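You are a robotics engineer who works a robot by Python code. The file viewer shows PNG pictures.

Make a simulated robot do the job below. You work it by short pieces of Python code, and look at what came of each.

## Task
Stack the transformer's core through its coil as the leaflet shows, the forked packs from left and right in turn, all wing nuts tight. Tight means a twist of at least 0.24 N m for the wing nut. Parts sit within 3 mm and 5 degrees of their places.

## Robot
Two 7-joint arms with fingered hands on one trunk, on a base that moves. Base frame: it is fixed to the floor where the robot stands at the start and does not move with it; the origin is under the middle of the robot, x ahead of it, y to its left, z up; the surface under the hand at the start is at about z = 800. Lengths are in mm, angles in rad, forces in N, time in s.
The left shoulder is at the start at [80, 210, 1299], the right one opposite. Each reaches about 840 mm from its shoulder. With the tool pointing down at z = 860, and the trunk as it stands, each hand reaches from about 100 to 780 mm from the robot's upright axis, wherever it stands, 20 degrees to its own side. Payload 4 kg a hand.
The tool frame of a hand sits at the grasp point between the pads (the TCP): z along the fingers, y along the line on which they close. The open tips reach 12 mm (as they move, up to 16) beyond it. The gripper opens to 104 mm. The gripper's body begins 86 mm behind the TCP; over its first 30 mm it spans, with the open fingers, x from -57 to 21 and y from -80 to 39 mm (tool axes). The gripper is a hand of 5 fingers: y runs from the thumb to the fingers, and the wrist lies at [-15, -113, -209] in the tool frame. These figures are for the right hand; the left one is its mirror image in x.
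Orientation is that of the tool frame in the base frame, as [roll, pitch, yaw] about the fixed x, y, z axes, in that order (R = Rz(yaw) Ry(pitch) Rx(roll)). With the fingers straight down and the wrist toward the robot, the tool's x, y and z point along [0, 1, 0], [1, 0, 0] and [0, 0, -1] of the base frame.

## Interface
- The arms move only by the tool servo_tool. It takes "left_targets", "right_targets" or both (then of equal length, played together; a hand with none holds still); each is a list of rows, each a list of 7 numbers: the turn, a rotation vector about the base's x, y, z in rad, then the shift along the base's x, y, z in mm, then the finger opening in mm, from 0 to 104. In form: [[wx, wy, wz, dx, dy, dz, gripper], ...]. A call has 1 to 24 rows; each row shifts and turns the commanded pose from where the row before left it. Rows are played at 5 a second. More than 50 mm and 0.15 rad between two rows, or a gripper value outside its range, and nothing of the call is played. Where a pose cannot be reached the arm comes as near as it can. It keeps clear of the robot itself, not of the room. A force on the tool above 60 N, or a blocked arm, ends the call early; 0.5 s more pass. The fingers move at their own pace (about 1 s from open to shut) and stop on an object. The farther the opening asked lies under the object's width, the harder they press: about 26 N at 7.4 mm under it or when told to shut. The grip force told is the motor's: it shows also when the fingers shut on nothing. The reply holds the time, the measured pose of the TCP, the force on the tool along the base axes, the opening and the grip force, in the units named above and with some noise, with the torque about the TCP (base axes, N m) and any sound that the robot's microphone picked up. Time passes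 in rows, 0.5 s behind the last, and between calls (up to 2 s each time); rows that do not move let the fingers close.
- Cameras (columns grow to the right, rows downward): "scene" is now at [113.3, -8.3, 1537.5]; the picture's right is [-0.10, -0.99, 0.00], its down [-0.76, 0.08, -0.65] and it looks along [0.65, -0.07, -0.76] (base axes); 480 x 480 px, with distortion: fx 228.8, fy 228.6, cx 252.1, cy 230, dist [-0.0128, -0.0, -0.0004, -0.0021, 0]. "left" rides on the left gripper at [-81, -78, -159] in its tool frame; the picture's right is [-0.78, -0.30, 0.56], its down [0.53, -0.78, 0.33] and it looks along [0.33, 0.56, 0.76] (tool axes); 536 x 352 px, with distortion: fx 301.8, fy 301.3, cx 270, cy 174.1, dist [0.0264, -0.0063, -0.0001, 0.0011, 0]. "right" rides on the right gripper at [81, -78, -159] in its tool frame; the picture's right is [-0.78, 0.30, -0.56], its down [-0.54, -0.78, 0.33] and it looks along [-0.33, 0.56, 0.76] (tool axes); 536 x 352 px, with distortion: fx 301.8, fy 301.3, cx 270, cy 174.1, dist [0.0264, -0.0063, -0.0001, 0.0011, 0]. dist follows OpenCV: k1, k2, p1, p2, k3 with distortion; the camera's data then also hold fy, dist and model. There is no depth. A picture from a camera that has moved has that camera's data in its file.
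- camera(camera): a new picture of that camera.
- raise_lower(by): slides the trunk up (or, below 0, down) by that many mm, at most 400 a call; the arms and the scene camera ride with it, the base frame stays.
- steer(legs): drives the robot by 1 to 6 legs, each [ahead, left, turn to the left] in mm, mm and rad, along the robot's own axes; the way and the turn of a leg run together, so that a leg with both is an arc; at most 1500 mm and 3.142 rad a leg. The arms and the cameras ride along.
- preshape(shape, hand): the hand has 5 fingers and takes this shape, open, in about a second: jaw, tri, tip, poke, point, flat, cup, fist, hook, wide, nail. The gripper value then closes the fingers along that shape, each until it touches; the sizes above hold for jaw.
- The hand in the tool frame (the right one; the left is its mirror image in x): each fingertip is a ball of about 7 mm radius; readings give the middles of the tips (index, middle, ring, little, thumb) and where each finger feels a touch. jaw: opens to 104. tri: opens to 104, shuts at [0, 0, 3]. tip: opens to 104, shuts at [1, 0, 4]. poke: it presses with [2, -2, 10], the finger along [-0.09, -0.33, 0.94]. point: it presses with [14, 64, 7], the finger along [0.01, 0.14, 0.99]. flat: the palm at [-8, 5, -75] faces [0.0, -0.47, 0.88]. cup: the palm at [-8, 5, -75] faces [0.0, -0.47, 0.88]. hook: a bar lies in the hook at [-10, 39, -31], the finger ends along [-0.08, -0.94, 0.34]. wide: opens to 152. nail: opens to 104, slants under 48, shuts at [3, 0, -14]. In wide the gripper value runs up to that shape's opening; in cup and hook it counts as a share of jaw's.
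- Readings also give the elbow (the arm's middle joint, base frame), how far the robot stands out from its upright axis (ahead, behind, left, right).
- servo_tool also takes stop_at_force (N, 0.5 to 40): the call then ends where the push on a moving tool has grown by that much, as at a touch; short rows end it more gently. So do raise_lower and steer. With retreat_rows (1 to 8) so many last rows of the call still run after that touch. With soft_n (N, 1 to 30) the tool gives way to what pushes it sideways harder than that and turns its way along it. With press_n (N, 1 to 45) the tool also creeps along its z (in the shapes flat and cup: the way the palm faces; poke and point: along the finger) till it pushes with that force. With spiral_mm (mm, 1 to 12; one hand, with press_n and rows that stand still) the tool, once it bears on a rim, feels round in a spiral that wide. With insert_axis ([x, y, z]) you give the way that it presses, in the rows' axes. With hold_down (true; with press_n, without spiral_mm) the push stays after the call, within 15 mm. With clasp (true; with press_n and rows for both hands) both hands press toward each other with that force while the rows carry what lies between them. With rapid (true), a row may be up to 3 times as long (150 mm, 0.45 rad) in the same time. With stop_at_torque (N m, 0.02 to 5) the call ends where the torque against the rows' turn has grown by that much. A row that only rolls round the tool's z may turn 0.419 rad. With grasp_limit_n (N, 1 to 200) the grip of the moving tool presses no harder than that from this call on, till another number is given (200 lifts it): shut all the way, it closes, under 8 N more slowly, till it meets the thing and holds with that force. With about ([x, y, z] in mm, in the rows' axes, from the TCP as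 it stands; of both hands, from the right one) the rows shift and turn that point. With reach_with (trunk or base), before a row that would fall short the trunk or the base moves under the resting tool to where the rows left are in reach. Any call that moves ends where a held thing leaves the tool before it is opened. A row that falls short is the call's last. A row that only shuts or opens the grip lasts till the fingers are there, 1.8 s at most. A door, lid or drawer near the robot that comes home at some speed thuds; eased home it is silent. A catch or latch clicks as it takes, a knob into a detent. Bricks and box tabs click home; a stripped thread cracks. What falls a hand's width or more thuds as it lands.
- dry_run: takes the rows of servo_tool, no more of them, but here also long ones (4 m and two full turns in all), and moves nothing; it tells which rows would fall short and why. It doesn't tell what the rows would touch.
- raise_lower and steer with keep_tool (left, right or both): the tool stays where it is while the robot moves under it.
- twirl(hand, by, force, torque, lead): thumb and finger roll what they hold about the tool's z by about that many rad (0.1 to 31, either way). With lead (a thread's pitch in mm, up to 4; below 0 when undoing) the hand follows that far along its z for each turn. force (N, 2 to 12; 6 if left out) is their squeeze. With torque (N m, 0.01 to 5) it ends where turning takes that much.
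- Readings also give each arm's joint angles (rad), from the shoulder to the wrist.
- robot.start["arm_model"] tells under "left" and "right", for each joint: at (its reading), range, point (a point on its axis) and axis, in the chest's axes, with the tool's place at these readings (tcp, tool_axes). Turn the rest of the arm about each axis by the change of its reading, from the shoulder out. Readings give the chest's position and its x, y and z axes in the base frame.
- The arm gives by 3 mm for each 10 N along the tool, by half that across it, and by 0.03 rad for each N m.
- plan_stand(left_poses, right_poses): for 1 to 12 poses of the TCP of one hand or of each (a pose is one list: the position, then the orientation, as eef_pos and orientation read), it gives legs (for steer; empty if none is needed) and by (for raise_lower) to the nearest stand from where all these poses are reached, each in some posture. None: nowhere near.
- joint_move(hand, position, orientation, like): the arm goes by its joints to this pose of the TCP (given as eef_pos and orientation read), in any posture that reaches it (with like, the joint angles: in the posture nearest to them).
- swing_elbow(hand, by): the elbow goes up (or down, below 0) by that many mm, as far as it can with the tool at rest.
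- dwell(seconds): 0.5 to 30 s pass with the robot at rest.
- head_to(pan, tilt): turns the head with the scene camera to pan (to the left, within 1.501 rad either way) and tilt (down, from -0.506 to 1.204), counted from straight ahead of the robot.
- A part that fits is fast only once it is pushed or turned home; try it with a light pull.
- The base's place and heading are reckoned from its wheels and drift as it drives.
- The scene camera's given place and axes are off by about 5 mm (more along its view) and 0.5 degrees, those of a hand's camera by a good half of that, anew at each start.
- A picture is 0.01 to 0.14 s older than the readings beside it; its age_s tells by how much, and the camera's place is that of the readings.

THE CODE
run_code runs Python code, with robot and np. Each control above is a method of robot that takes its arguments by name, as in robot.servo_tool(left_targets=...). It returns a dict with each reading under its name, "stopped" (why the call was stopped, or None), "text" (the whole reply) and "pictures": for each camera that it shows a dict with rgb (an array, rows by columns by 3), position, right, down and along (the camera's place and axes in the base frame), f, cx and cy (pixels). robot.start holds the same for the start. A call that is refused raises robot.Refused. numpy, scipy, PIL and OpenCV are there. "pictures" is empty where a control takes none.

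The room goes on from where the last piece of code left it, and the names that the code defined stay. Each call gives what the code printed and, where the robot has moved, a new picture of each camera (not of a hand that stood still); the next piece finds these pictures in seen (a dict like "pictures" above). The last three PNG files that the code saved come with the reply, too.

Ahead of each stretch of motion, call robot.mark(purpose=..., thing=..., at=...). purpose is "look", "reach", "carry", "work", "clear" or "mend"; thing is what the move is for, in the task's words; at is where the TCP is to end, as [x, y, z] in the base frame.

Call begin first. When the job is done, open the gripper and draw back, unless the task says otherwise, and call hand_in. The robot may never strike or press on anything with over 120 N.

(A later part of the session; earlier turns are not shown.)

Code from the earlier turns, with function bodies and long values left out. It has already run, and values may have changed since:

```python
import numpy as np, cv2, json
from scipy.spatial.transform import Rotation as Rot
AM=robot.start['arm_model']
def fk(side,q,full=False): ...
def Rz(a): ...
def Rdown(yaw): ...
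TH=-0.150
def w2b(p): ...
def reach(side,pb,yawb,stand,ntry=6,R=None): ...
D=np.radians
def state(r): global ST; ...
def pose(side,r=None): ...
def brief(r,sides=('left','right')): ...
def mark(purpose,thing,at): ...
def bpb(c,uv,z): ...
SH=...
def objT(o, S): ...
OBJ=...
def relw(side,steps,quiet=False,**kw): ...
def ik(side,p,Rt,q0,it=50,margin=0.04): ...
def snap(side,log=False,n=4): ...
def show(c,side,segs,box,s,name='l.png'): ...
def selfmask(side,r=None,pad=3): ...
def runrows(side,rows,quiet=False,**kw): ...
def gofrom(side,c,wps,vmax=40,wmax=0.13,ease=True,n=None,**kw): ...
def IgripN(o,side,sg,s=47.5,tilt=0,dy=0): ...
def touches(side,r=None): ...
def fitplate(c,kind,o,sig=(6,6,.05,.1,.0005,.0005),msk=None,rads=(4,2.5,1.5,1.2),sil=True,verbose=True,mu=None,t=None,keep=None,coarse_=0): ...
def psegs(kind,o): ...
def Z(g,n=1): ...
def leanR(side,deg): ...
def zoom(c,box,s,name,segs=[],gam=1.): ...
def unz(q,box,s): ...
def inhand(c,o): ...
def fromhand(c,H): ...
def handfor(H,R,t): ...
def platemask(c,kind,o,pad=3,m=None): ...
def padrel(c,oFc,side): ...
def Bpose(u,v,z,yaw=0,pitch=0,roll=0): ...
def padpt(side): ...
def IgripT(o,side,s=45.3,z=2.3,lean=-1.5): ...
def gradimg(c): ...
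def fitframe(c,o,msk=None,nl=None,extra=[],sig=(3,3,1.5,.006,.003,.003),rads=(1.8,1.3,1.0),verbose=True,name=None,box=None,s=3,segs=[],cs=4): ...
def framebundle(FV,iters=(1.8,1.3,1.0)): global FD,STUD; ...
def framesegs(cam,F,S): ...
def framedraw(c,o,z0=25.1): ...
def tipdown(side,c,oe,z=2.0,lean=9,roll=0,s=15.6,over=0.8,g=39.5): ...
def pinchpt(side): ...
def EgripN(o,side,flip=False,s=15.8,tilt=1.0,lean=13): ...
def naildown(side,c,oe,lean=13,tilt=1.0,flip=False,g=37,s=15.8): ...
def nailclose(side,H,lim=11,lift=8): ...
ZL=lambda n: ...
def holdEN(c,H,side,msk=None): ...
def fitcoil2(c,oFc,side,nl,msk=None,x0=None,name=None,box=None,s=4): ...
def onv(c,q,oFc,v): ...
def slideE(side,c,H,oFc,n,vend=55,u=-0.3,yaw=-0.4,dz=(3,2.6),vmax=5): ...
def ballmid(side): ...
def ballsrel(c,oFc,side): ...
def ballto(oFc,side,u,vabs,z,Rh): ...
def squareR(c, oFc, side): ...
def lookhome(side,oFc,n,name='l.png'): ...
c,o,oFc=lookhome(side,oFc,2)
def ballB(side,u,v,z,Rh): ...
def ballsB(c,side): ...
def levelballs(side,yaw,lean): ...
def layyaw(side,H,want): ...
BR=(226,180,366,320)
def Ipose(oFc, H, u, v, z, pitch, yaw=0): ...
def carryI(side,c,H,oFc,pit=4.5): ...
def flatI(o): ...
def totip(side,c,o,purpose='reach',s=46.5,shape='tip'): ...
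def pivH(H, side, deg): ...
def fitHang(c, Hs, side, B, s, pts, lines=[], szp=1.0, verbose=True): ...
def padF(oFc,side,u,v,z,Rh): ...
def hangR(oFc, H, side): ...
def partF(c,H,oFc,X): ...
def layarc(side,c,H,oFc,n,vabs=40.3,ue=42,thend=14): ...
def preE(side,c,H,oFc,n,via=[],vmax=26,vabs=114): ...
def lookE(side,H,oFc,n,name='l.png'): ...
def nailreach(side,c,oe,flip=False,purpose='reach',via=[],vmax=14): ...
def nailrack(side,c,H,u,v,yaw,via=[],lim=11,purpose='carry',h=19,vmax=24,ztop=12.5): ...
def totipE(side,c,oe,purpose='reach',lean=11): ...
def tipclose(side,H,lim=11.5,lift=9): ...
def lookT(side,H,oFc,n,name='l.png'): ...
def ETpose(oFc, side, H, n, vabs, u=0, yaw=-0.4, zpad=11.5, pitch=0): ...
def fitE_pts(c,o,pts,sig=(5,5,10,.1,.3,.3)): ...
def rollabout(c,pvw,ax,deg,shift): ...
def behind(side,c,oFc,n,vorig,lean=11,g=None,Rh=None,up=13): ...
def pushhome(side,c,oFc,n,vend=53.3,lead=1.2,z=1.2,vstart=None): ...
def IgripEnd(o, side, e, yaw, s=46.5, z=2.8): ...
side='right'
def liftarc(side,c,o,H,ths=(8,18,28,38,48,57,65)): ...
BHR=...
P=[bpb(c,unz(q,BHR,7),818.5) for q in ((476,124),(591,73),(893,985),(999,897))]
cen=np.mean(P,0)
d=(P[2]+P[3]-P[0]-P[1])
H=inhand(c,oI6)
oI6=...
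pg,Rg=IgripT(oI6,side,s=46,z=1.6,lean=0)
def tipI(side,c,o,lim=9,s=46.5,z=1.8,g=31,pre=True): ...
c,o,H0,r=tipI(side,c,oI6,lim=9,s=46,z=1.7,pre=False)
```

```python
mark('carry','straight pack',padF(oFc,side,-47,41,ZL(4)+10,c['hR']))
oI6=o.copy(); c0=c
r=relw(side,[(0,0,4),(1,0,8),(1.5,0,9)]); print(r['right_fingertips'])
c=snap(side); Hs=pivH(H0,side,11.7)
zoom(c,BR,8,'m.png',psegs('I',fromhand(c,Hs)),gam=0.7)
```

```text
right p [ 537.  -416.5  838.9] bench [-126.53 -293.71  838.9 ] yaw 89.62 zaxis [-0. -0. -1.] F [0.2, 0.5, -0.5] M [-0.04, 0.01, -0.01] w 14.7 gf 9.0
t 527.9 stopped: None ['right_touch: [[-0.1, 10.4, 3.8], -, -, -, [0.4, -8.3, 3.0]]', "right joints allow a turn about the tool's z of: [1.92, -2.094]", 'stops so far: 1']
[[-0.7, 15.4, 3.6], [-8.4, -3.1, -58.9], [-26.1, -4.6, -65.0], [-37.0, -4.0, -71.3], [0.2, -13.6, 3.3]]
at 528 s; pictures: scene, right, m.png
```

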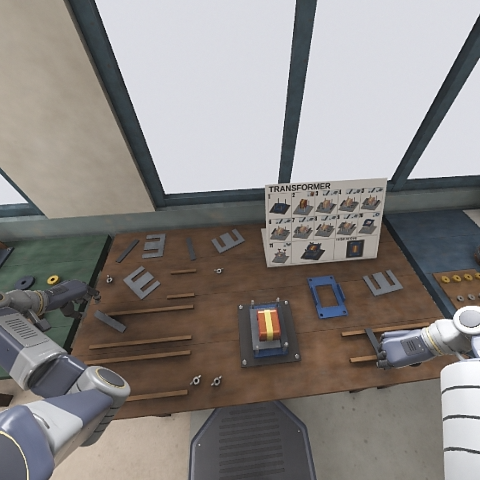

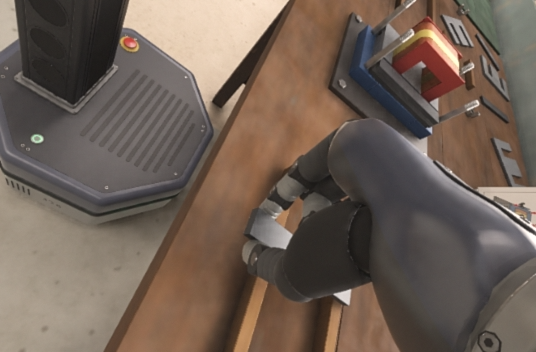

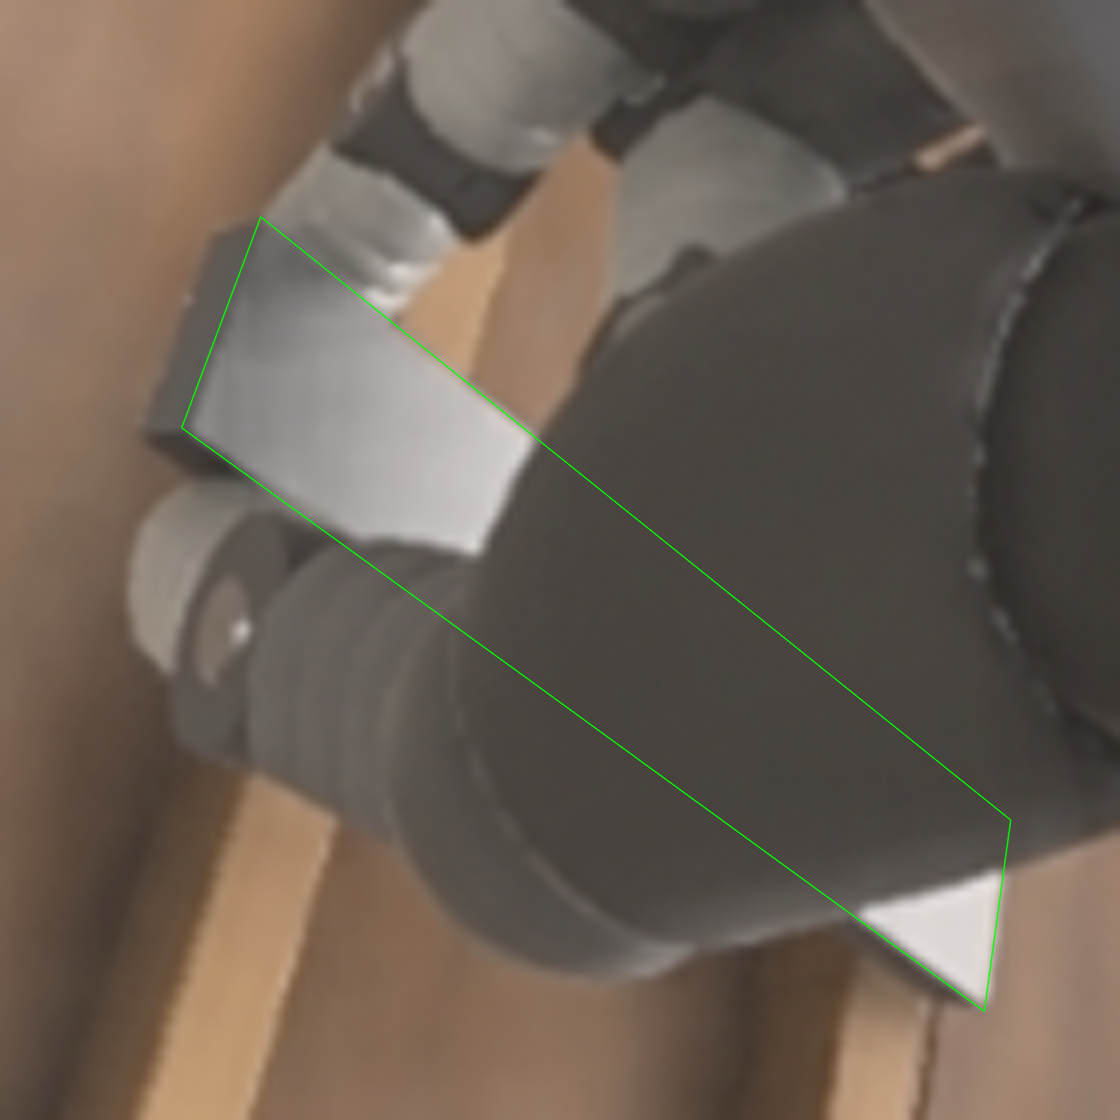

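```python
wps=liftarc(side,c0,oI6,H0,ths=(20,30,40,49,57,64)); wps.append((wps[-1][0]+Rz(TH)@[7,0,15],c0['hR'],0))
r=gofrom(side,c,wps,vmax=11); print(r['right_fingertips'])
c=snap(side); Hh=pivH(H0,side,69)
zoom(c,BHR,7,'l.png',psegs('I',fromhand(c,Hh)),gam=0.7)
```

```text
right p [ 600.3 -425.2  926.5] bench [ -62.64 -292.85  926.5 ] yaw 89.68 zaxis [ 0.01 -0.   -1.  ] F [0.2, 0.0, -0.6] M [0.02, 0.0, -0.02] w 14.6 gf 9.2
t 530.8 stopped: None ['right_touch: [[-0.8, 10.4, 5.0], -, -, -, [-0.3, -8.9, 2.9]]', "right joints allow a turn about the tool's z of: [3.491, -1.92]", 'stops so far: 1']
[[-0.7, 15.4, 3.6], [-8.4, -3.1, -58.9], [-24.9, -3.7, -66.1], [-37.0, -4.0, -71.3], [0.2, -13.6, 3.3]]
at 531 s; pictures: scene, right, l.png
```

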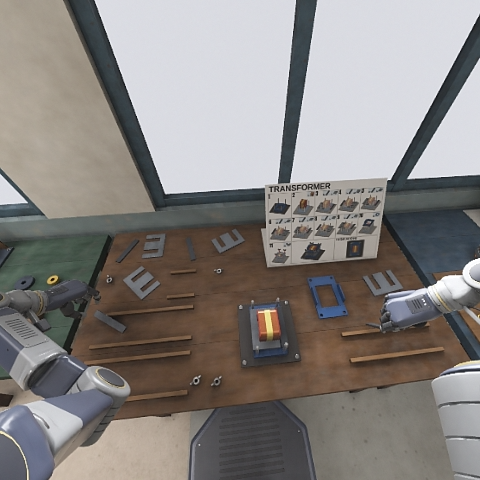

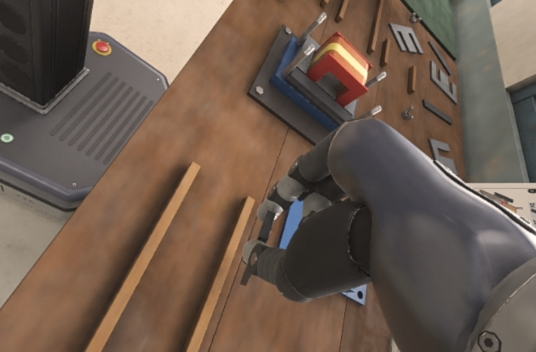

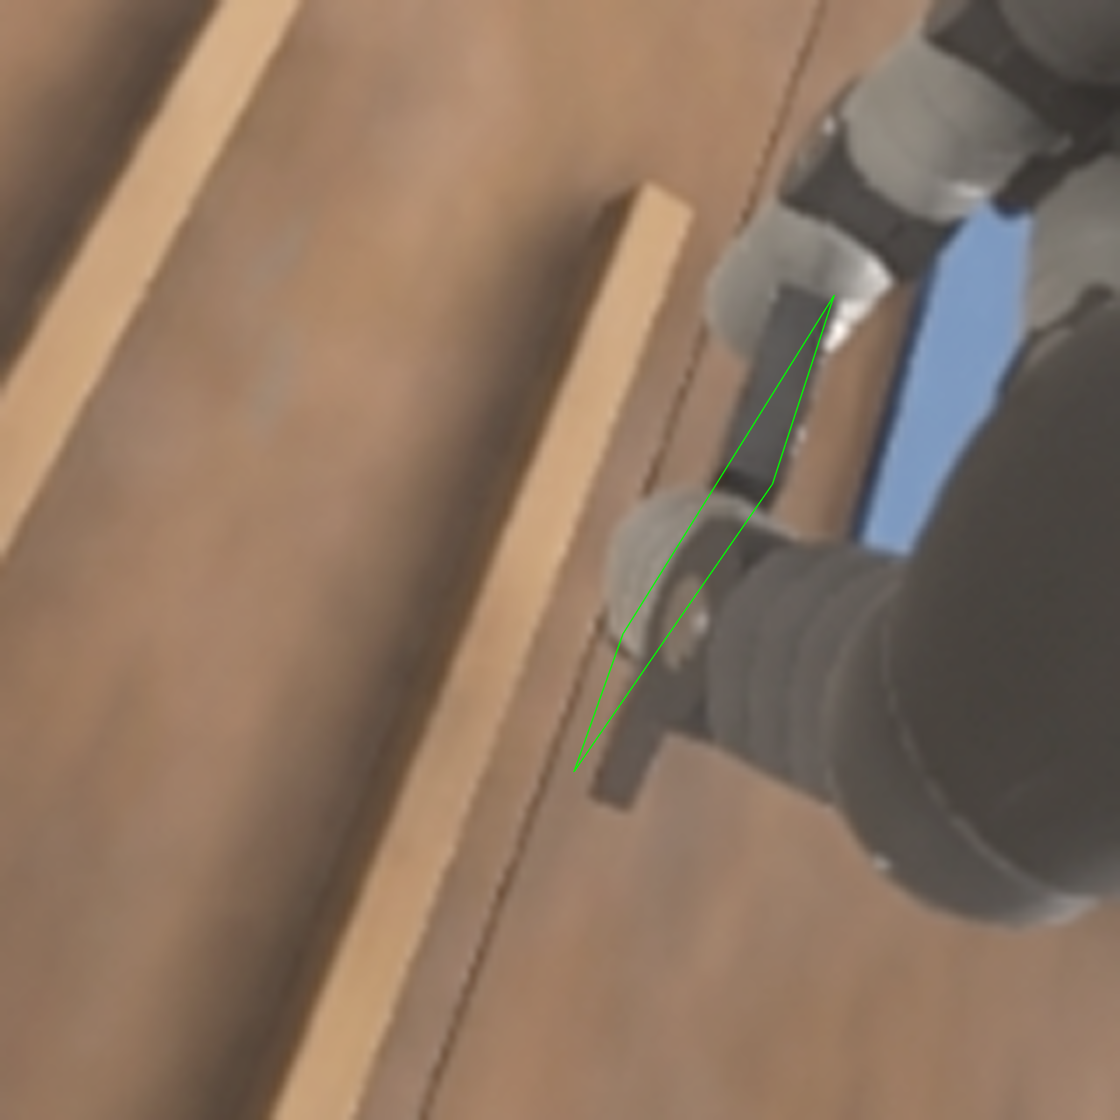

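```python
Hh=fitHang(c,pivH(H0,side,65),side,BHR,7,[((-57,9.5,6),(833,300)),((-57,9.5,0),(780,283)),((-57,-9.5,6),(772,488)),((-57,-9.5,0),(722,470)),((57,-9.5,6),(628,812)),((57,-9.5,0),(588,796))])
Rh=hangR(oFc,Hh,side); print(Rz(-TH)@Rh)
wps=[(padF(oFc,side,-35,-225,180,Rh),Rh,0),(padF(oFc,side,0,-115,207,Rh),Rh,0),(padF(oFc,side,2,35,207,Rh),Rh,0),(padF(oFc,side,3,49,192,Rh),Rh,0),(padF(oFc,side,3,48,ZL(4)+114,Rh),Rh,0)]
mark('carry','straight pack',padF(oFc,side,-47,41,ZL(4)+10,Rh))
r=gofrom(side,c,wps,vmax=30); print(r['right_fingertips'])
c=snap(side); o=fromhand(c,Hh)
oFc=fitframe(c,oFc,platemask(c,'I',o,m=selfmask(side)),nl=3,name='m.png',box=(0,0,400,352),s=3,segs=psegs('I',o))
zoom(c,BHR,7,'l.png',psegs('I',o),gam=0.7); print(padrel(c,oFc,side))
```

```text
res [ 0.6  0.3 -0.7 -0.3  1.1  0.3 -1.2 -0.4  0.3 -0.1 -0.3  0. ] pad in I [-47.48  -1.17   0.83] long axis (tool) [-0.43 -0.02  0.9 ] hang 64.7 width axis [0.01 1.   0.03]
[[-1.    0.    0.  ]
 [ 0.    1.    0.03]
 [-0.    0.03 -1.  ]]
right p [ 695.4 -195.9 1007.3] bench [  -2.87  -51.91 1007.3 ] yaw 89.58 zaxis [ 0.01  0.03 -1.  ] F [-0.6, -0.1, -1.6] M [0.03, 0.02, -0.02] w 12.3 gf 9.0
t 533.5 stopped: None ['right_touch: [[1.0, 10.4, 4.4], -, -, -, [-0.4, -8.5, 3.3]]', 'right hand out of reach, approached as far as the arm can: row 11 (row 11: joint 1 at its end (1 is at the shoulder); short by 29.0 mm and 0.0 rad)', "right joints allow a turn about the tool's z of: [5.411, 0.0]", 'stops so far: 1']
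[[0.6, 13.9, 3.8], [-8.4, -3.1, -58.9], [-24.9, -3.7, -66.1], [-37.0, -4.0, -71.3], [0.2, -13.6, 3.3]]
frame [ 3.9   5.53 -2.67] [ 0.34 -0.14 -0.09] n 306 / 377 med 0.16 sd [0.08 0.16 0.48]
[ -4.57 -59.9  205.7 ]
at 533 s; pictures: scene, right, m.png, l.png
```

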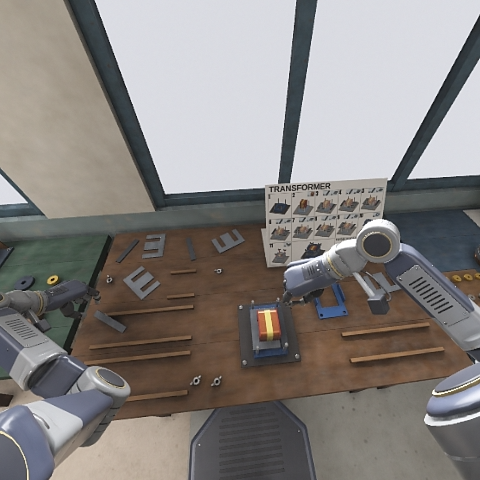

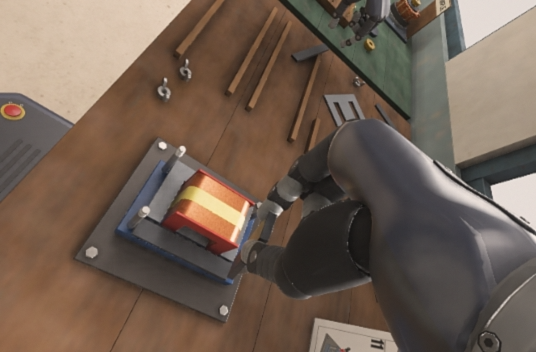

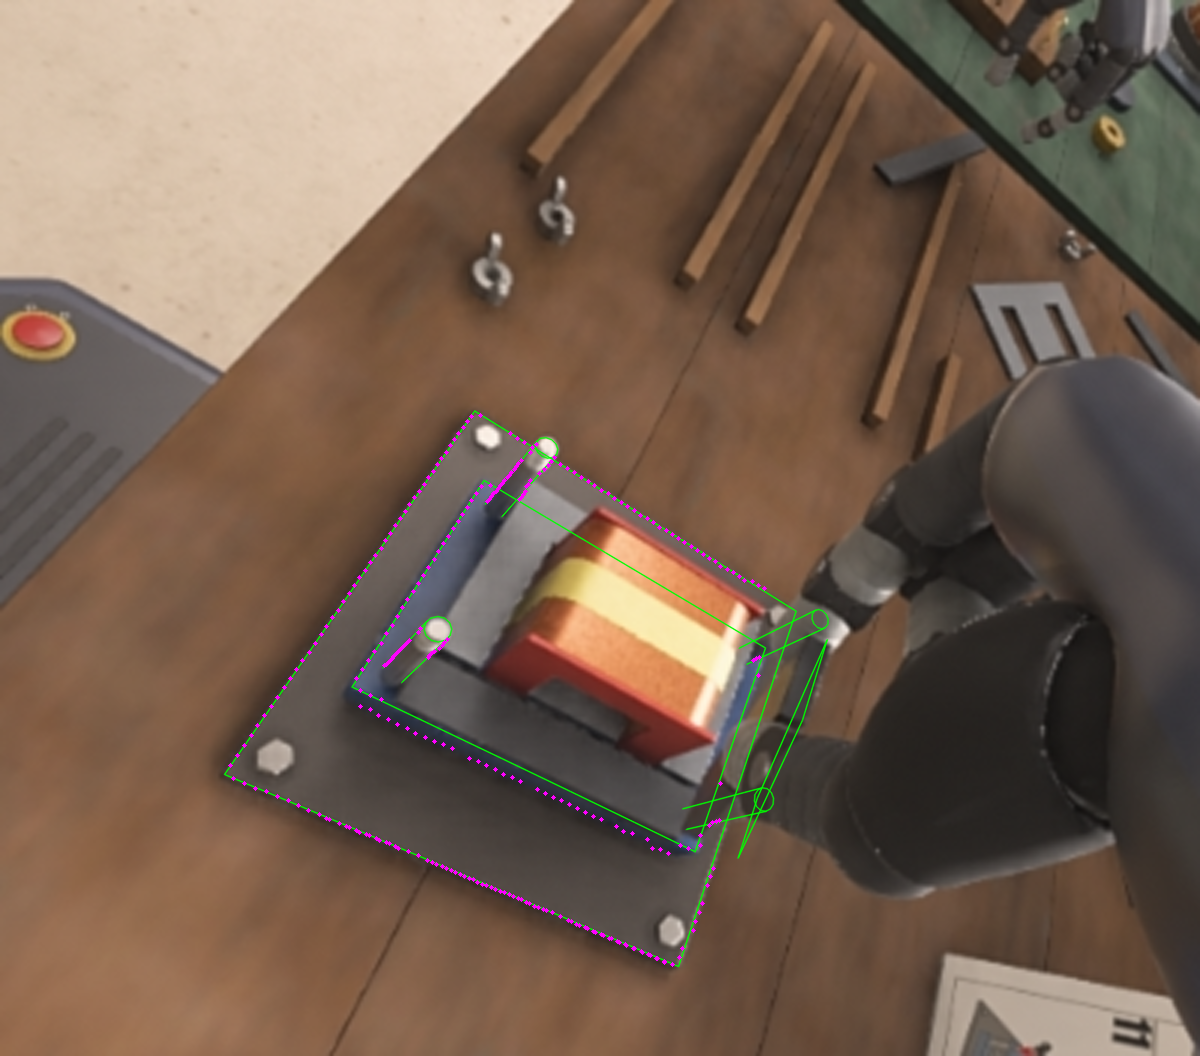

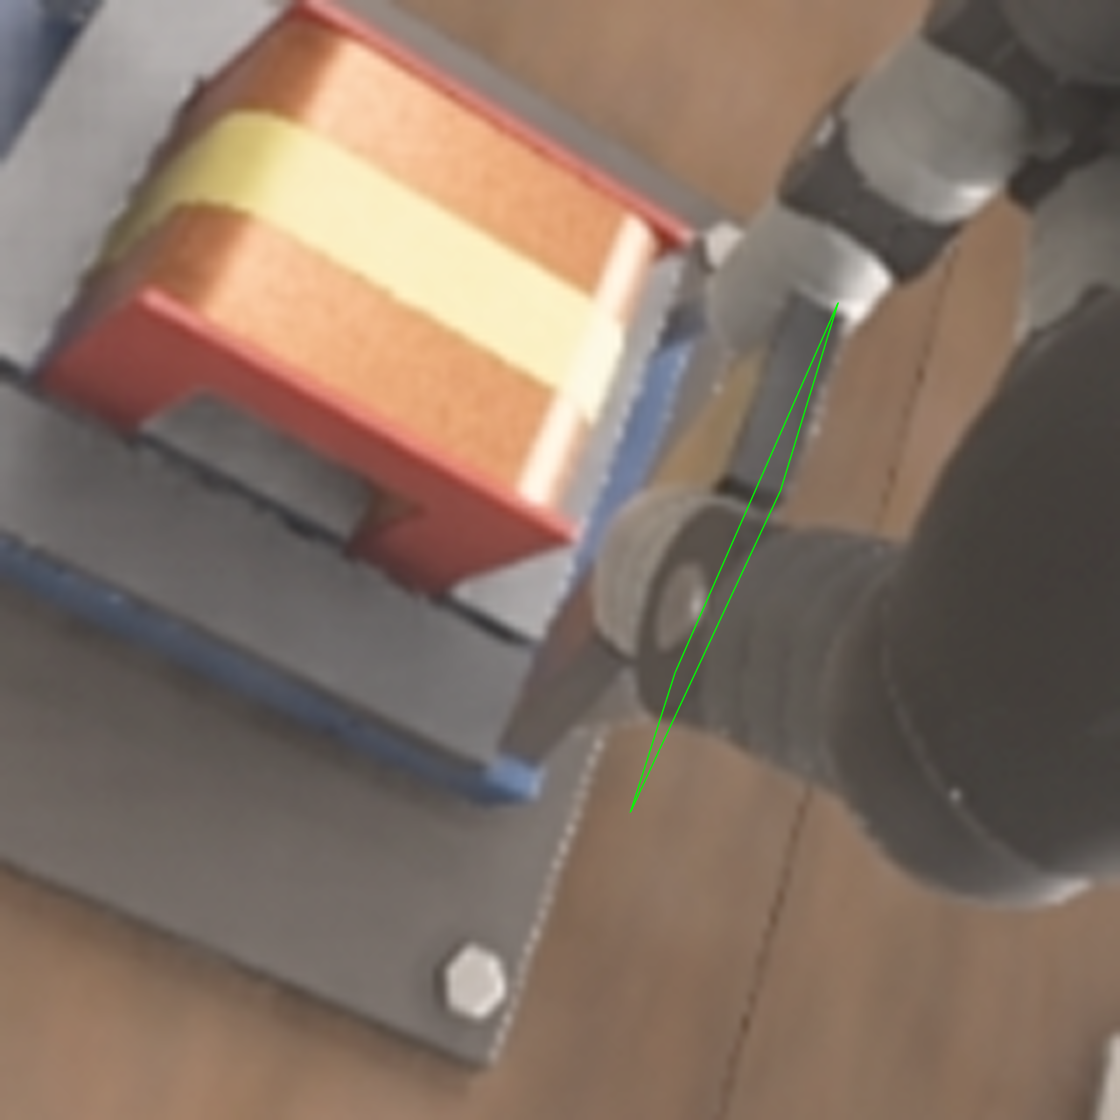

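```python
q=np.array(ST['right_joint angles']); print(q,ST['right_elbow'],ST['chest position'],ST['chest axes'])
CA=np.array(ST['chest axes']); CP=np.array(ST['chest position'])
def tochest(p,R,dz=0): return CA@(p-CP-[0,0,dz]),CA@R
pp,RR,pts,axs=fk('right',q,True); print(pp,tochest(*pose('right'))[0],[CA.T@p_+CP for p_ in pts])
for dz in (0,80,150,-80):
    qq=q.copy(); out=[]
    for w in wps[2:]+[(padF(oFc,side,-47,41,100,Rh),Rh,0),(padF(oFc,side,-47,41,52,Rh),Rh,0)]:
        qq,e=ik('right',*tochest(w[0],w[1],dz),qq); out.append((np.round(qq,2),round(e,3)))
    print(dz); [print('  ',x) for x in out]
```

```text
[-1.86 -0.9   1.59  2.03  1.48 -1.43 -0.88] [449.9, -467.1, 1115.9] [385.9, -12.9, 1304.3] [[0.9901, -0.1405, -0.0019], [0.1405, 0.9901, 0.0001], [0.0019, -0.0004, 1.0]]
[ 330.72 -137.97 -297.27] [ 332.71 -137.73 -296.34] [array([ 432.46, -231.62, 1371.43]), array([ 432.51, -231.69, 1301.43]), array([ 442.71, -301.43, 1245.44]), array([ 446.79, -466.65, 1114.42]), array([ 516.71, -409.9 , 1153.22]), array([ 688.13, -316.32, 1212.15]), array([ 695.38, -273.1 , 1157.56])]
0
   (array([-1.83, -0.71,  1.38,  2.11,  1.3 , -1.39, -0.58]), np.float64(0.354))
   (array([-1.83, -0.54,  1.37,  2.08,  1.19, -1.5 , -0.62]), np.float64(0.384))
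   (array([-1.83, -0.46,  1.35,  2.  ,  1.1 , -1.48, -0.75]), np.float64(0.298))
   (array([-1.76, -0.46,  1.18,  1.95,  0.94, -1.3 , -0.89]), np.float64(0.0))
   (array([-1.69, -0.46,  1.06,  1.82,  0.95, -1.16, -0.99]), np.float64(0.001))
80
   (array([-1.83, -0.37,  1.4 ,  1.91,  1.01, -1.52, -0.9 ]), np.float64(0.194))
   (array([-1.42,  0.28,  1.4 ,  1.84,  0.42, -1.83, -1.41]), np.float64(0.0))
   (array([-1.54,  0.19,  1.49,  1.76,  0.48, -1.71, -1.43]), np.float64(0.0))
   (array([-1.83,  0.53,  2.12,  1.72,  0.2 , -1.64, -1.88]), np.float64(0.0))
   (array([-1.81,  0.49,  2.16,  1.56,  0.23, -1.52, -1.96]), np.float64(0.0))
150
   (array([-1.83, -0.21,  1.48,  1.72,  0.83, -1.43, -1.19]), np.float64(0.001))
   (array([-1.83, -0.05,  1.57,  1.67,  0.7 , -1.47, -1.3 ]), np.float64(0.003))
   (array([-1.71, -0.07,  1.43,  1.56,  0.73, -1.37, -1.36]), np.float64(0.001))
   (array([-1.53, -0.33,  0.93,  1.48,  0.94, -1.  , -1.3 ]), np.float64(0.0))
   (array([-1.56, -0.26,  0.97,  1.28,  0.98, -0.92, -1.46]), np.float64(0.0))
-80
   (array([-1.83, -1.11,  1.57,  2.26,  1.63, -1.15, -0.67]), np.float64(0.265))
   (array([-1.83, -1.11,  1.49,  2.26,  1.58, -1.08, -0.68]), np.float64(0.285))
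   (array([-1.83, -1.11,  1.37,  2.22,  1.52, -1.  , -0.72]), np.float64(0.264))
   (array([-1.83, -0.01,  1.61,  2.14,  0.7 , -1.86, -1.03]), np.float64(0.037))
   (array([-1.83,  0.35,  1.83,  2.02,  0.36, -1.91, -1.45]), np.float64(0.0))
at 533 s; pictures: none, as the robot has not moved
```

```python
rg=np.array(AM['right']['range'])
def nullwalk(side,q,sign,steps=200):
    out=[]; p,R=fk(side,q); prev=None; q=q.copy(); rg=np.array(AM[side]['range'])
    for k in range(steps):
        pp,RR,pts,axs=fk(side,q,True); J=np.r_[np.cross(axs,pp-pts).T/300,axs.T]; n=np.linalg.svd(J)[2][-1]
        if prev is None: n=n*np.sign(n[0])*sign
        elif n@prev<0: n=-n
        prev=n; q=q+0.05*n
        pp,RR,pts,axs=fk(side,q,True); e=np.r_[(p-pp)/300,Rot.from_matrix(R@RR.T).as_rotvec()]; J=np.r_[np.cross(axs,pp-pts).T/300,axs.T]; q=q+np.linalg.pinv(J)@e
        if (q<rg[:,0]-.01).any() or (q>rg[:,1]+.01).any(): break
        out.append((q.copy(),pts[3]))
    return out
W=nullwalk('right',q,1)
for qq,el in W[::6]+W[-1:]:
    q2=qq.copy(); es=[]
    for w in wps[2:]+[(padF(oFc,side,-47,41,100,Rh),Rh,0)]:
        q2,e=ik('right',*tochest(w[0],w[1]),q2); es.append(round(e,3))
    print(np.round(qq,2),np.round(CA.T@el+CP),es,np.round(q2,2))
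for w in wps[2:]: print(reach('right',w2b(w[0]),0,(-338,85,0.009,0),R=Rz(-TH)@w[1],ntry=20))
```

```text
[-1.86 -0.93  1.57  2.03  1.5  -1.4  -0.88] [ 447. -472. 1122.] [np.float64(0.344), np.float64(0.451), np.float64(0.292), np.float64(0.0)] [-1.76 -0.47  1.18  1.95  0.95 -1.3  -0.88]
[-1.87 -1.11  1.47  2.03  1.61 -1.21 -0.87] [ 455. -501. 1170.] [np.float64(0.463), np.float64(0.437), np.float64(0.278), np.float64(0.0)] [-1.48 -0.26  1.08  1.95  0.82 -1.48 -1.03]
[-1.87 -1.14  1.45  2.03  1.63 -1.18 -0.87] [ 456. -505. 1178.] [np.float64(0.386), np.float64(0.278), np.float64(0.001), np.float64(0.0)] [-1.61 -0.33  1.14  1.95  0.87 -1.41 -0.98]
(array([ 0.19,  0.27, -0.39,  2.02,  0.83, -1.94, -0.91]), np.float64(7.601317035190926e-06))
(array([ 0.17,  0.25, -0.42,  1.99,  0.79, -1.88, -0.93]), np.float64(8.24002593679564e-06))
(array([ 0.19,  0.16, -0.43,  1.93,  0.74, -1.8 , -1.04]), np.float64(2.0584755195109428e-05))
at 533 s; pictures: none, as the robot has not moved
```

```python
rg0=[list(x) for x in AM['right']['range']]
AM['right']['range'][0]=[-2.3,2.3]
W=nullwalk('right',q,-1)
AM['right']['range'][0]=rg0[0]
for qq,el in W[::5]+W[-1:]:
    print(np.round(qq,2),np.round(CA.T@el+CP))
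```

```text
[-1.86 -0.87  1.61  2.03  1.46 -1.46 -0.88] [ 446. -461. 1107.]
[-1.88 -0.72  1.72  2.03  1.37 -1.6  -0.9 ] [ 445. -429. 1075.]
[-1.92 -0.59  1.84  2.03  1.28 -1.73 -0.94] [ 448. -394. 1049.]
[-2.   -0.47  1.98  2.03  1.2  -1.85 -0.98] [ 452. -361. 1031.]
[-2.12 -0.39  2.15  2.03  1.12 -1.94 -1.02] [ 458. -333. 1020.]
[-2.25 -0.33  2.32  2.03  1.06 -2.01 -1.06] [ 463. -311. 1013.]
[-2.25 -0.33  2.32  2.03  1.06 -2.01 -1.06] [ 463. -311. 1013.]
at 533 s; pictures: none, as the robot has not moved
```

```python
def Rb(yaw,side,lean=0): return Rdown(D(yaw))@leanR(side,-lean)
KP={}
def addE(name,o,side):
    o=np.array(o,float)
    for fl in (False,True):
        pg,Rg=EgripN(o,side,flip=fl); KP[name+('f' if fl else '')+'_'+side[0]]=(side,w2b(pg),Rz(-TH)@Rg)
def addI(name,o,side):
    for sg in (1,-1):
        pg,Rg=IgripN(np.array(o,float),side,sg,s=0); KP[name+('+' if sg>0 else '-')+'_'+side[0]]=(side,w2b(pg),Rz(-TH)@Rg)
addE('E7',OBJ['E7'][1],'right')
for k in ('E3','E4','E5'): addE(k,OBJ[k][1],'left')
for k in ('E4','E5'): addE(k,OBJ[k][1],'right')
for k in ('I4','I5'): addI(k,OBJ[k][1],'left')
addI('I4',OBJ['I4'][1],'right')
KP['rackE_r']=('right',np.array([-68,-250,818]),Rb(0,'right',11)); KP['ins_r']=('right',np.array([0,-100,860]),Rb(0,'right',11))
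KP['T_r90']=('right',np.array([94,-210,820]),Rb(90,'right')); KP['T_r-90']=('right',np.array([94,-210,820]),Rb(-90,'right'))
KP['laneR_l']=('left',np.array([47,-38,865]),Rb(-90,'left')); KP['laneRhi_l']=('left',np.array([0,-45,1010]),Rb(-90,'left'))
KP['insR_l']=('left',np.array([0,-100,870]),Rb(0,'left')); KP['ins_l']=('left',np.array([0,100,870]),Rb(0,'left',11))
KP['rackI_l']=('left',np.array([-74,272,818]),Rb(-90,'left'))
KP['nut4_l']=('left',np.array([220,532,812]),Rb(0,'left'))
for st in ((-338,195,0.009,0),(-338,195,0.009,-100),(-300,195,0.009,0),(-300,195,0.009,-80),(-300,230,0.009,-100)):
    out=[]
    for k,(sd_,p,R) in KP.items():
        qq,e=reach(sd_,p,0,st,R=R,ntry=4); out.append(f"{k}:{'ok%.1f'%qq[3] if e<3e-3 else 'X%.2f'%e}")
    print(st,' '.join(out))
```

```text
(-338, 195, 0.009, 0) E7_r:ok0.9 E7f_r:X0.38 E3_l:ok1.3 E3f_l:X0.16 E4_l:X0.53 E4f_l:X0.01 E5_l:X0.55 E5f_l:X0.32 E4_r:X0.31 E4f_r:X1.05 E5_r:X0.10 E5f_r:X0.48 I4+_l:X0.35 I4-_l:X0.16 I5+_l:ok0.1 I5-_l:X0.37 I4+_r:X0.37 I4-_r:X0.33 rackE_r:ok1.5 ins_r:ok1.9 T_r90:ok0.7 T_r-90:ok1.4 laneR_l:ok1.0 laneRhi_l:ok1.4 insR_l:ok0.6 ins_l:ok1.7 rackI_l:ok1.8 nut4_l:ok1.1
(-338, 195, 0.009, -100) E7_r:ok1.2 E7f_r:X0.29 E3_l:ok1.6 E3f_l:X0.06 E4_l:X0.44 E4f_l:ok0.7 E5_l:X0.46 E5f_l:X0.21 E4_r:X0.18 E4f_r:X0.78 E5_r:ok0.3 E5f_r:X0.39 I4+_l:X0.25 I4-_l:X0.05 I5+_l:ok0.7 I5-_l:X0.28 I4+_r:X0.27 I4-_r:X0.23 rackE_r:ok1.8 ins_r:ok2.2 T_r90:ok1.0 T_r-90:ok1.6 laneR_l:ok1.2 laneRhi_l:ok1.4 insR_l:ok0.9 ins_l:ok1.9 rackI_l:ok2.1 nut4_l:ok1.4
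(-300, 195, 0.009, 0) E7_r:ok1.0 E7f_r:X0.32 E3_l:ok1.4 E3f_l:X0.07 E4_l:X0.44 E4f_l:ok0.5 E5_l:X0.47 E5f_l:X0.23 E4_r:X0.22 E4f_r:X0.77 E5_r:X0.01 E5f_r:X0.39 I4+_l:X0.26 I4-_l:X0.06 I5+_l:ok0.6 I5-_l:X0.29 I4+_r:X0.29 I4-_r:X0.24 rackE_r:ok1.5 ins_r:ok2.0 T_r90:ok0.9 T_r-90:ok1.5 laneR_l:ok1.1 laneRhi_l:ok1.5 insR_l:ok0.7 ins_l:ok1.7 rackI_l:ok1.9 nut4_l:ok1.3
(-300, 195, 0.009, -80) E7_r:ok1.2 E7f_r:X0.24 E3_l:ok1.6 E3f_l:ok0.2 E4_l:X0.36 E4f_l:ok0.9 E5_l:X0.40 E5f_l:X0.14 E4_r:X0.11 E4f_r:X0.71 E5_r:ok0.6 E5f_r:X0.31 I4+_l:X0.18 I4-_l:ok0.3 I5+_l:ok0.9 I5-_l:X0.21 I4+_r:X0.21 I4-_r:X0.16 rackE_r:ok1.7 ins_r:ok2.2 T_r90:ok1.1 T_r-90:ok1.7 laneR_l:ok1.3 laneRhi_l:ok1.5 insR_l:ok0.9 ins_l:ok1.9 rackI_l:ok2.1 nut4_l:ok1.5
(-300, 230, 0.009, -100) E7_r:ok1.2 E7f_r:X0.29 E3_l:ok1.7 E3f_l:ok0.4 E4_l:X0.36 E4f_l:ok0.9 E5_l:X0.43 E5f_l:X0.15 E4_r:X0.04 E4f_r:X0.86 E5_r:ok0.7 E5f_r:X0.29 I4+_l:X0.20 I4-_l:ok0.4 I5+_l:ok0.9 I5-_l:X0.17 I4+_r:X0.14 I4-_r:X0.12 rackE_r:ok1.7 ins_r:ok2.2 T_r90:ok1.0 T_r-90:ok1.7 laneR_l:ok1.2 laneRhi_l:ok1.4 insR_l:ok0.7 ins_l:ok1.8 rackI_l:ok2.2 nut4_l:ok1.6
at 533 s; pictures: none, as the robot has not moved
```

```python
Hh=fitHang(c,pivH(Hh,side,9),side,BHR,7,[((-57,9.5,6),(845,312)),((-57,9.5,0),(795,292)),((-57,-9.5,6),(785,500)),((-57,-9.5,0),(727,478)),((57,-9.5,6),(535,762)),((57,-9.5,0),(499,750))])
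Rh=hangR(oFc,Hh,side)
mark('carry','straight pack',padF(oFc,side,-47,41,ZL(4)+10,Rh))
r=state(robot.steer(legs=[[0,122,0]],keep_tool='left')); brief(r); print(r['robot x, y, heading'])
c=snap(side); o=fromhand(c,Hh)
oFc=fitframe(c,oFc,platemask(c,'I',o,m=selfmask(side)),nl=3,cs=7,name='m.png',box=(0,0,400,352),s=3,segs=psegs('I',o)); print(padrel(c,oFc,side))
if r[side+'_gripper_force']>6 and not r['stopped']:
    r=gofrom(side,c,[(padF(oFc,side,8,48,ZL(4)+112,Rh),Rh,0)],vmax=22); print(r['right_fingertips'])
    c=snap(side); o=fromhand(c,Hh)
    oFc=fitframe(c,oFc,platemask(c,'I',o,m=selfmask(side)),nl=3,name='m.png',box=(0,0,400,352),s=3,segs=psegs('I',o)); print(padrel(c,oFc,side))
zoom(c,BHR,7,'l.png',psegs('I',o),gam=0.7)
```

```text
res [ 0.6  0.4 -0.8 -0.4  0.5  0.3 -0.3 -0.3  0.5  0.4 -0.5 -0.4] pad in I [-48.17  -1.27   0.67] long axis (tool) [-0.31 -0.01  0.95] hang 72.0 width axis [0.   1.   0.01]
left p [878.5 359.2 868.4] bench [ 95.22 524.32 868.4 ] yaw -30.64 zaxis [ 0. -0. -1.] F [0.9, -0.1, 0.3] M [0.04, -0.01, 0.0] w 29.0 gf 0.1
right p [ 712.4  -75.1 1007. ] bench [  -4.12   70.07 1007.  ] yaw 89.81 zaxis [ 0.01  0.03 -1.  ] F [0.4, 0.1, -1.5] M [0.01, 0.03, -0.05] w 12.3 gf 9.1
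t 536.7 stopped: None ['right_touch: [[-0.2, 10.1, 4.6], -, -, -, [0.3, -9.3, 3.3]]', 'stops so far: 1']
[399.7, 110.1, -0.136]
frame [1.89 5.61 0.01] [ 0.49 -0.19 -0.13] n 168 / 189 med 0.12 sd [0.08 0.13 0.44]
[ -3.72  62.45 203.38]
right p [722.2 -90.9 958.7] bench [  7.93  55.91 958.7 ] yaw 90.37 zaxis [ 0.01  0.01 -1.  ] F [-0.3, 1.0, -1.6] M [-0.03, 0.0, 0.0] w 12.4 gf 8.8
t 537.8 stopped: None ['right_touch: [[-0.6, 9.8, 3.5], -, -, -, [-0.3, -8.8, 2.7]]', "right joints allow a turn about the tool's z of: [5.411, 0.0]", 'stops so far: 1']
[[0.6, 13.9, 3.8], [-8.4, -3.1, -58.9], [-24.9, -3.7, -66.1], [-37.0, -4.0, -71.3], [0.2, -13.6, 3.3]]
frame [ 2.16  5.48 -0.14] [ 0.34 -0.47 -0.3 ] n 209 / 219 med 0.15 sd [0.06 0.1  0.29]
[  7.3   47.64 155.75]
at 538 s; pictures: scene, right, m.png, l.png
```

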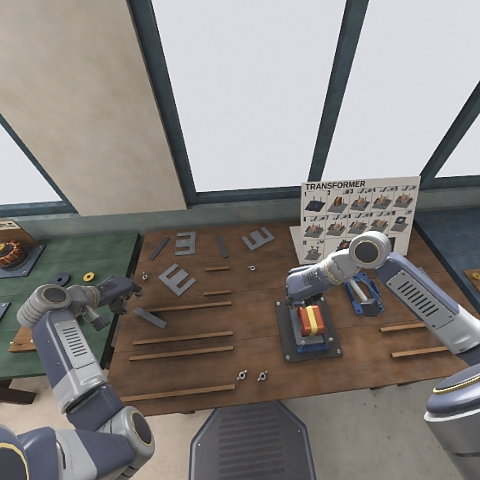

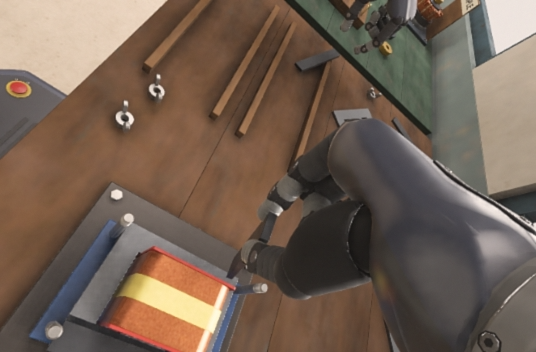

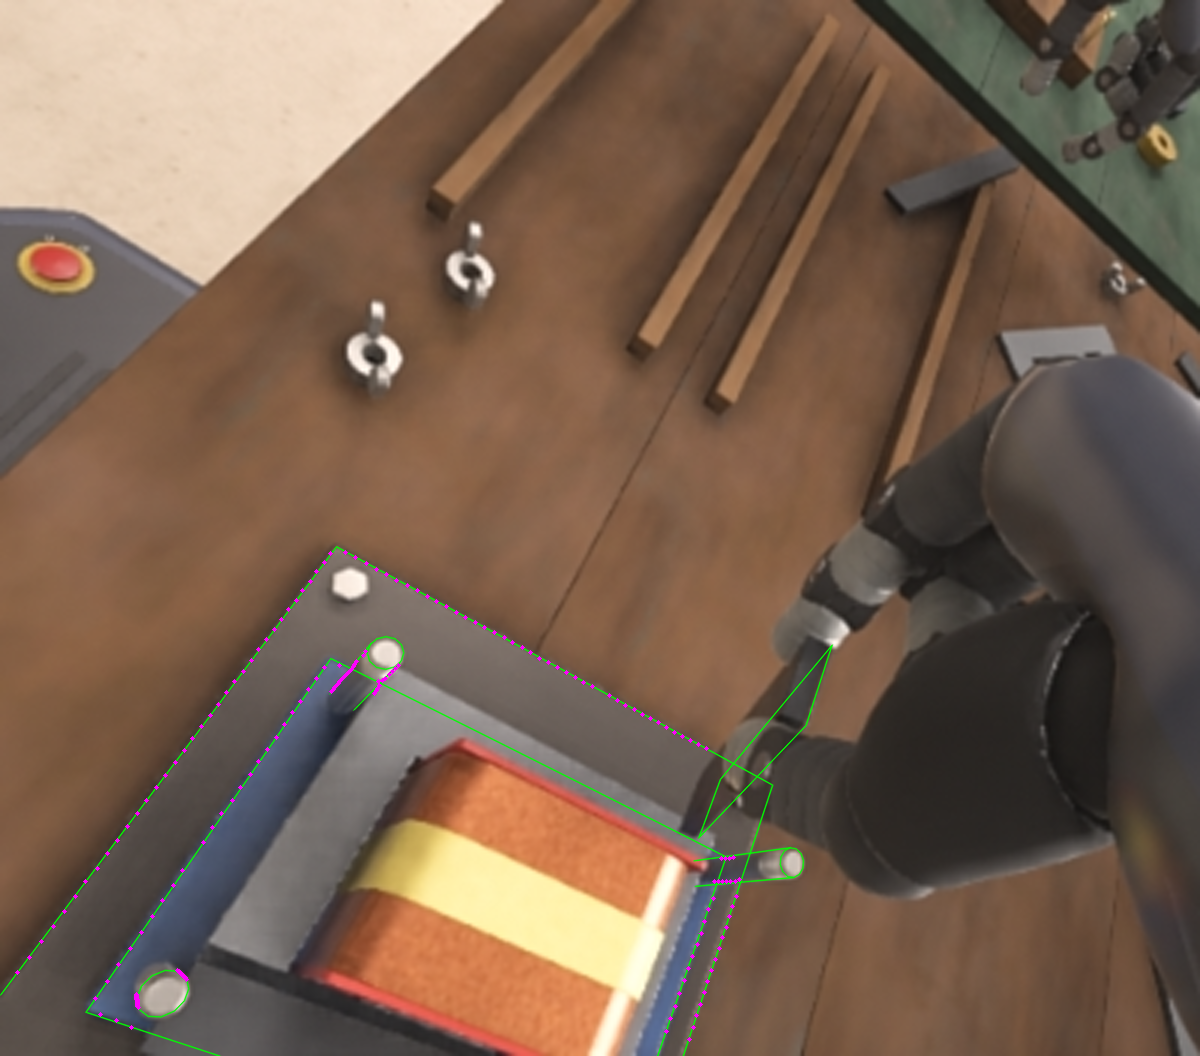

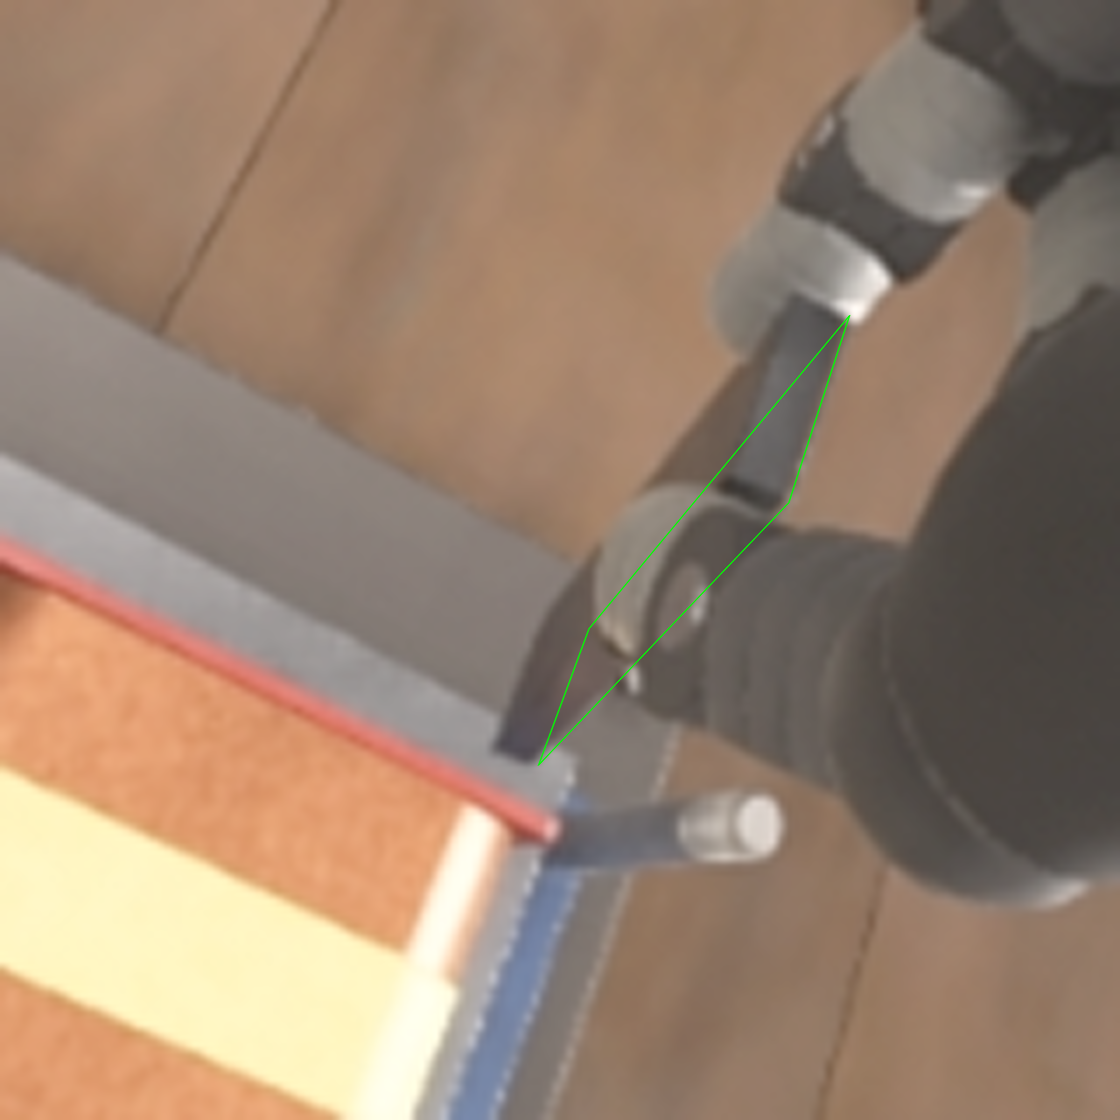

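```python
def layarc(side,c,H,oFc,n,lane,vabs=40.0,ue=42,uf=46.4,zend=11.0,e=1):
    # lane: +1 left, -1 right; e: +1 the pinch ends at the near end, -1 at the far end
    p0=H[0].T@(padpt(side)-H[1]); L=57.15+abs(p0[0]); zp=p0[2]; Rh=hangR(oFc,H,side); RF,_=objT(oFc,SH)
    th0=np.degrees(np.arcsin(abs((Rh@H[0])[2,0]))); v=lane*vabs+(RF.T@Rh@H[0][:,1])[1]*p0[1]
    P=lambda th,u0: (u0-L*np.cos(D(th))+zp*np.sin(D(th)),ZL(n)+L*np.sin(D(th))+zp*np.cos(D(th)))
    pts=[(P(th0,ue)[0]+3,P(th0,ue)[1]+3)]
    for th in np.arange(th0-3,14,-6):
        u,z=P(th,ue-(th0-th)*0.08); pts.append((max(u,-uf+0.3),z))
    pts.append((-uf,ZL(n)+zend))
    print(np.round(pts,1),v)
    return [(padF(oFc,side,e*u,v,z,Rh),Rh,0) for u,z in pts]
wps=layarc(side,c,Hh,oFc,4,+1,zend=13)
r=gofrom(side,c,wps,vmax=12); print(r['right_fingertips'])
c=snap(side); Hl=pivH(H0,side,6); o=fromhand(c,Hl)
oFc=fitframe(c,oFc,platemask(c,'I',o,m=selfmask(side)),nl=3,name='m.png',box=(0,0,400,352),s=3,segs=psegs('I',o))
zoom(c,BR,8,'l.png',psegs('I',o),gam=0.7); print(padrel(c,oFc,side),[partF(c,Hl,oFc,X) for X in ((-57,9.5,0),(-57,-9.5,0),(57,9.5,0))])
```

```text
[[ 12.5 146.3]
 [  4.  141.4]
 [ -6.5 137. ]
 [-16.5 131.4]
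 [-25.9 125. ]
 [-34.6 117.6]
 [-42.5 109.4]
 [-46.1 100.5]
 [-46.1  90.9]
 [-46.1  80.9]
 [-46.1  70.4]
 [-46.4  56.1]] 38.73195011075705
right p [668.  -92.3 859.1] bench [-45.45  46.43 859.1 ] yaw 90.25 zaxis [ 0.01 -0.   -1.  ] F [-0.4, 0.1, -0.6] M [0.0, 0.01, -0.02] w 12.4 gf 8.8
t 540.9 stopped: None ['right_touch: [[-0.1, 9.2, 4.3], -, -, -, [-0.1, -9.1, 3.3]]', "right joints allow a turn about the tool's z of: [4.363, -0.698]", 'stops so far: 1']
[[0.6, 13.9, 3.8], [-8.4, -3.1, -58.9], [-24.9, -3.7, -66.1], [-37.0, -4.0, -71.3], [0.2, -13.6, 3.3]]
frame [ 2.78  5.91 -1.5 ] [ 0.3  -0.27 -0.27] n 149 / 172 med 0.15 sd [0.11 0.19 0.44]
[-46.17  38.8   55.77] [array([-57.32,  49.61,  54.42]), array([-57.37,  30.61,  54.51]), array([56.19, 49.25, 43.85])]
at 541 s; pictures: scene, right, m.png, l.png
```

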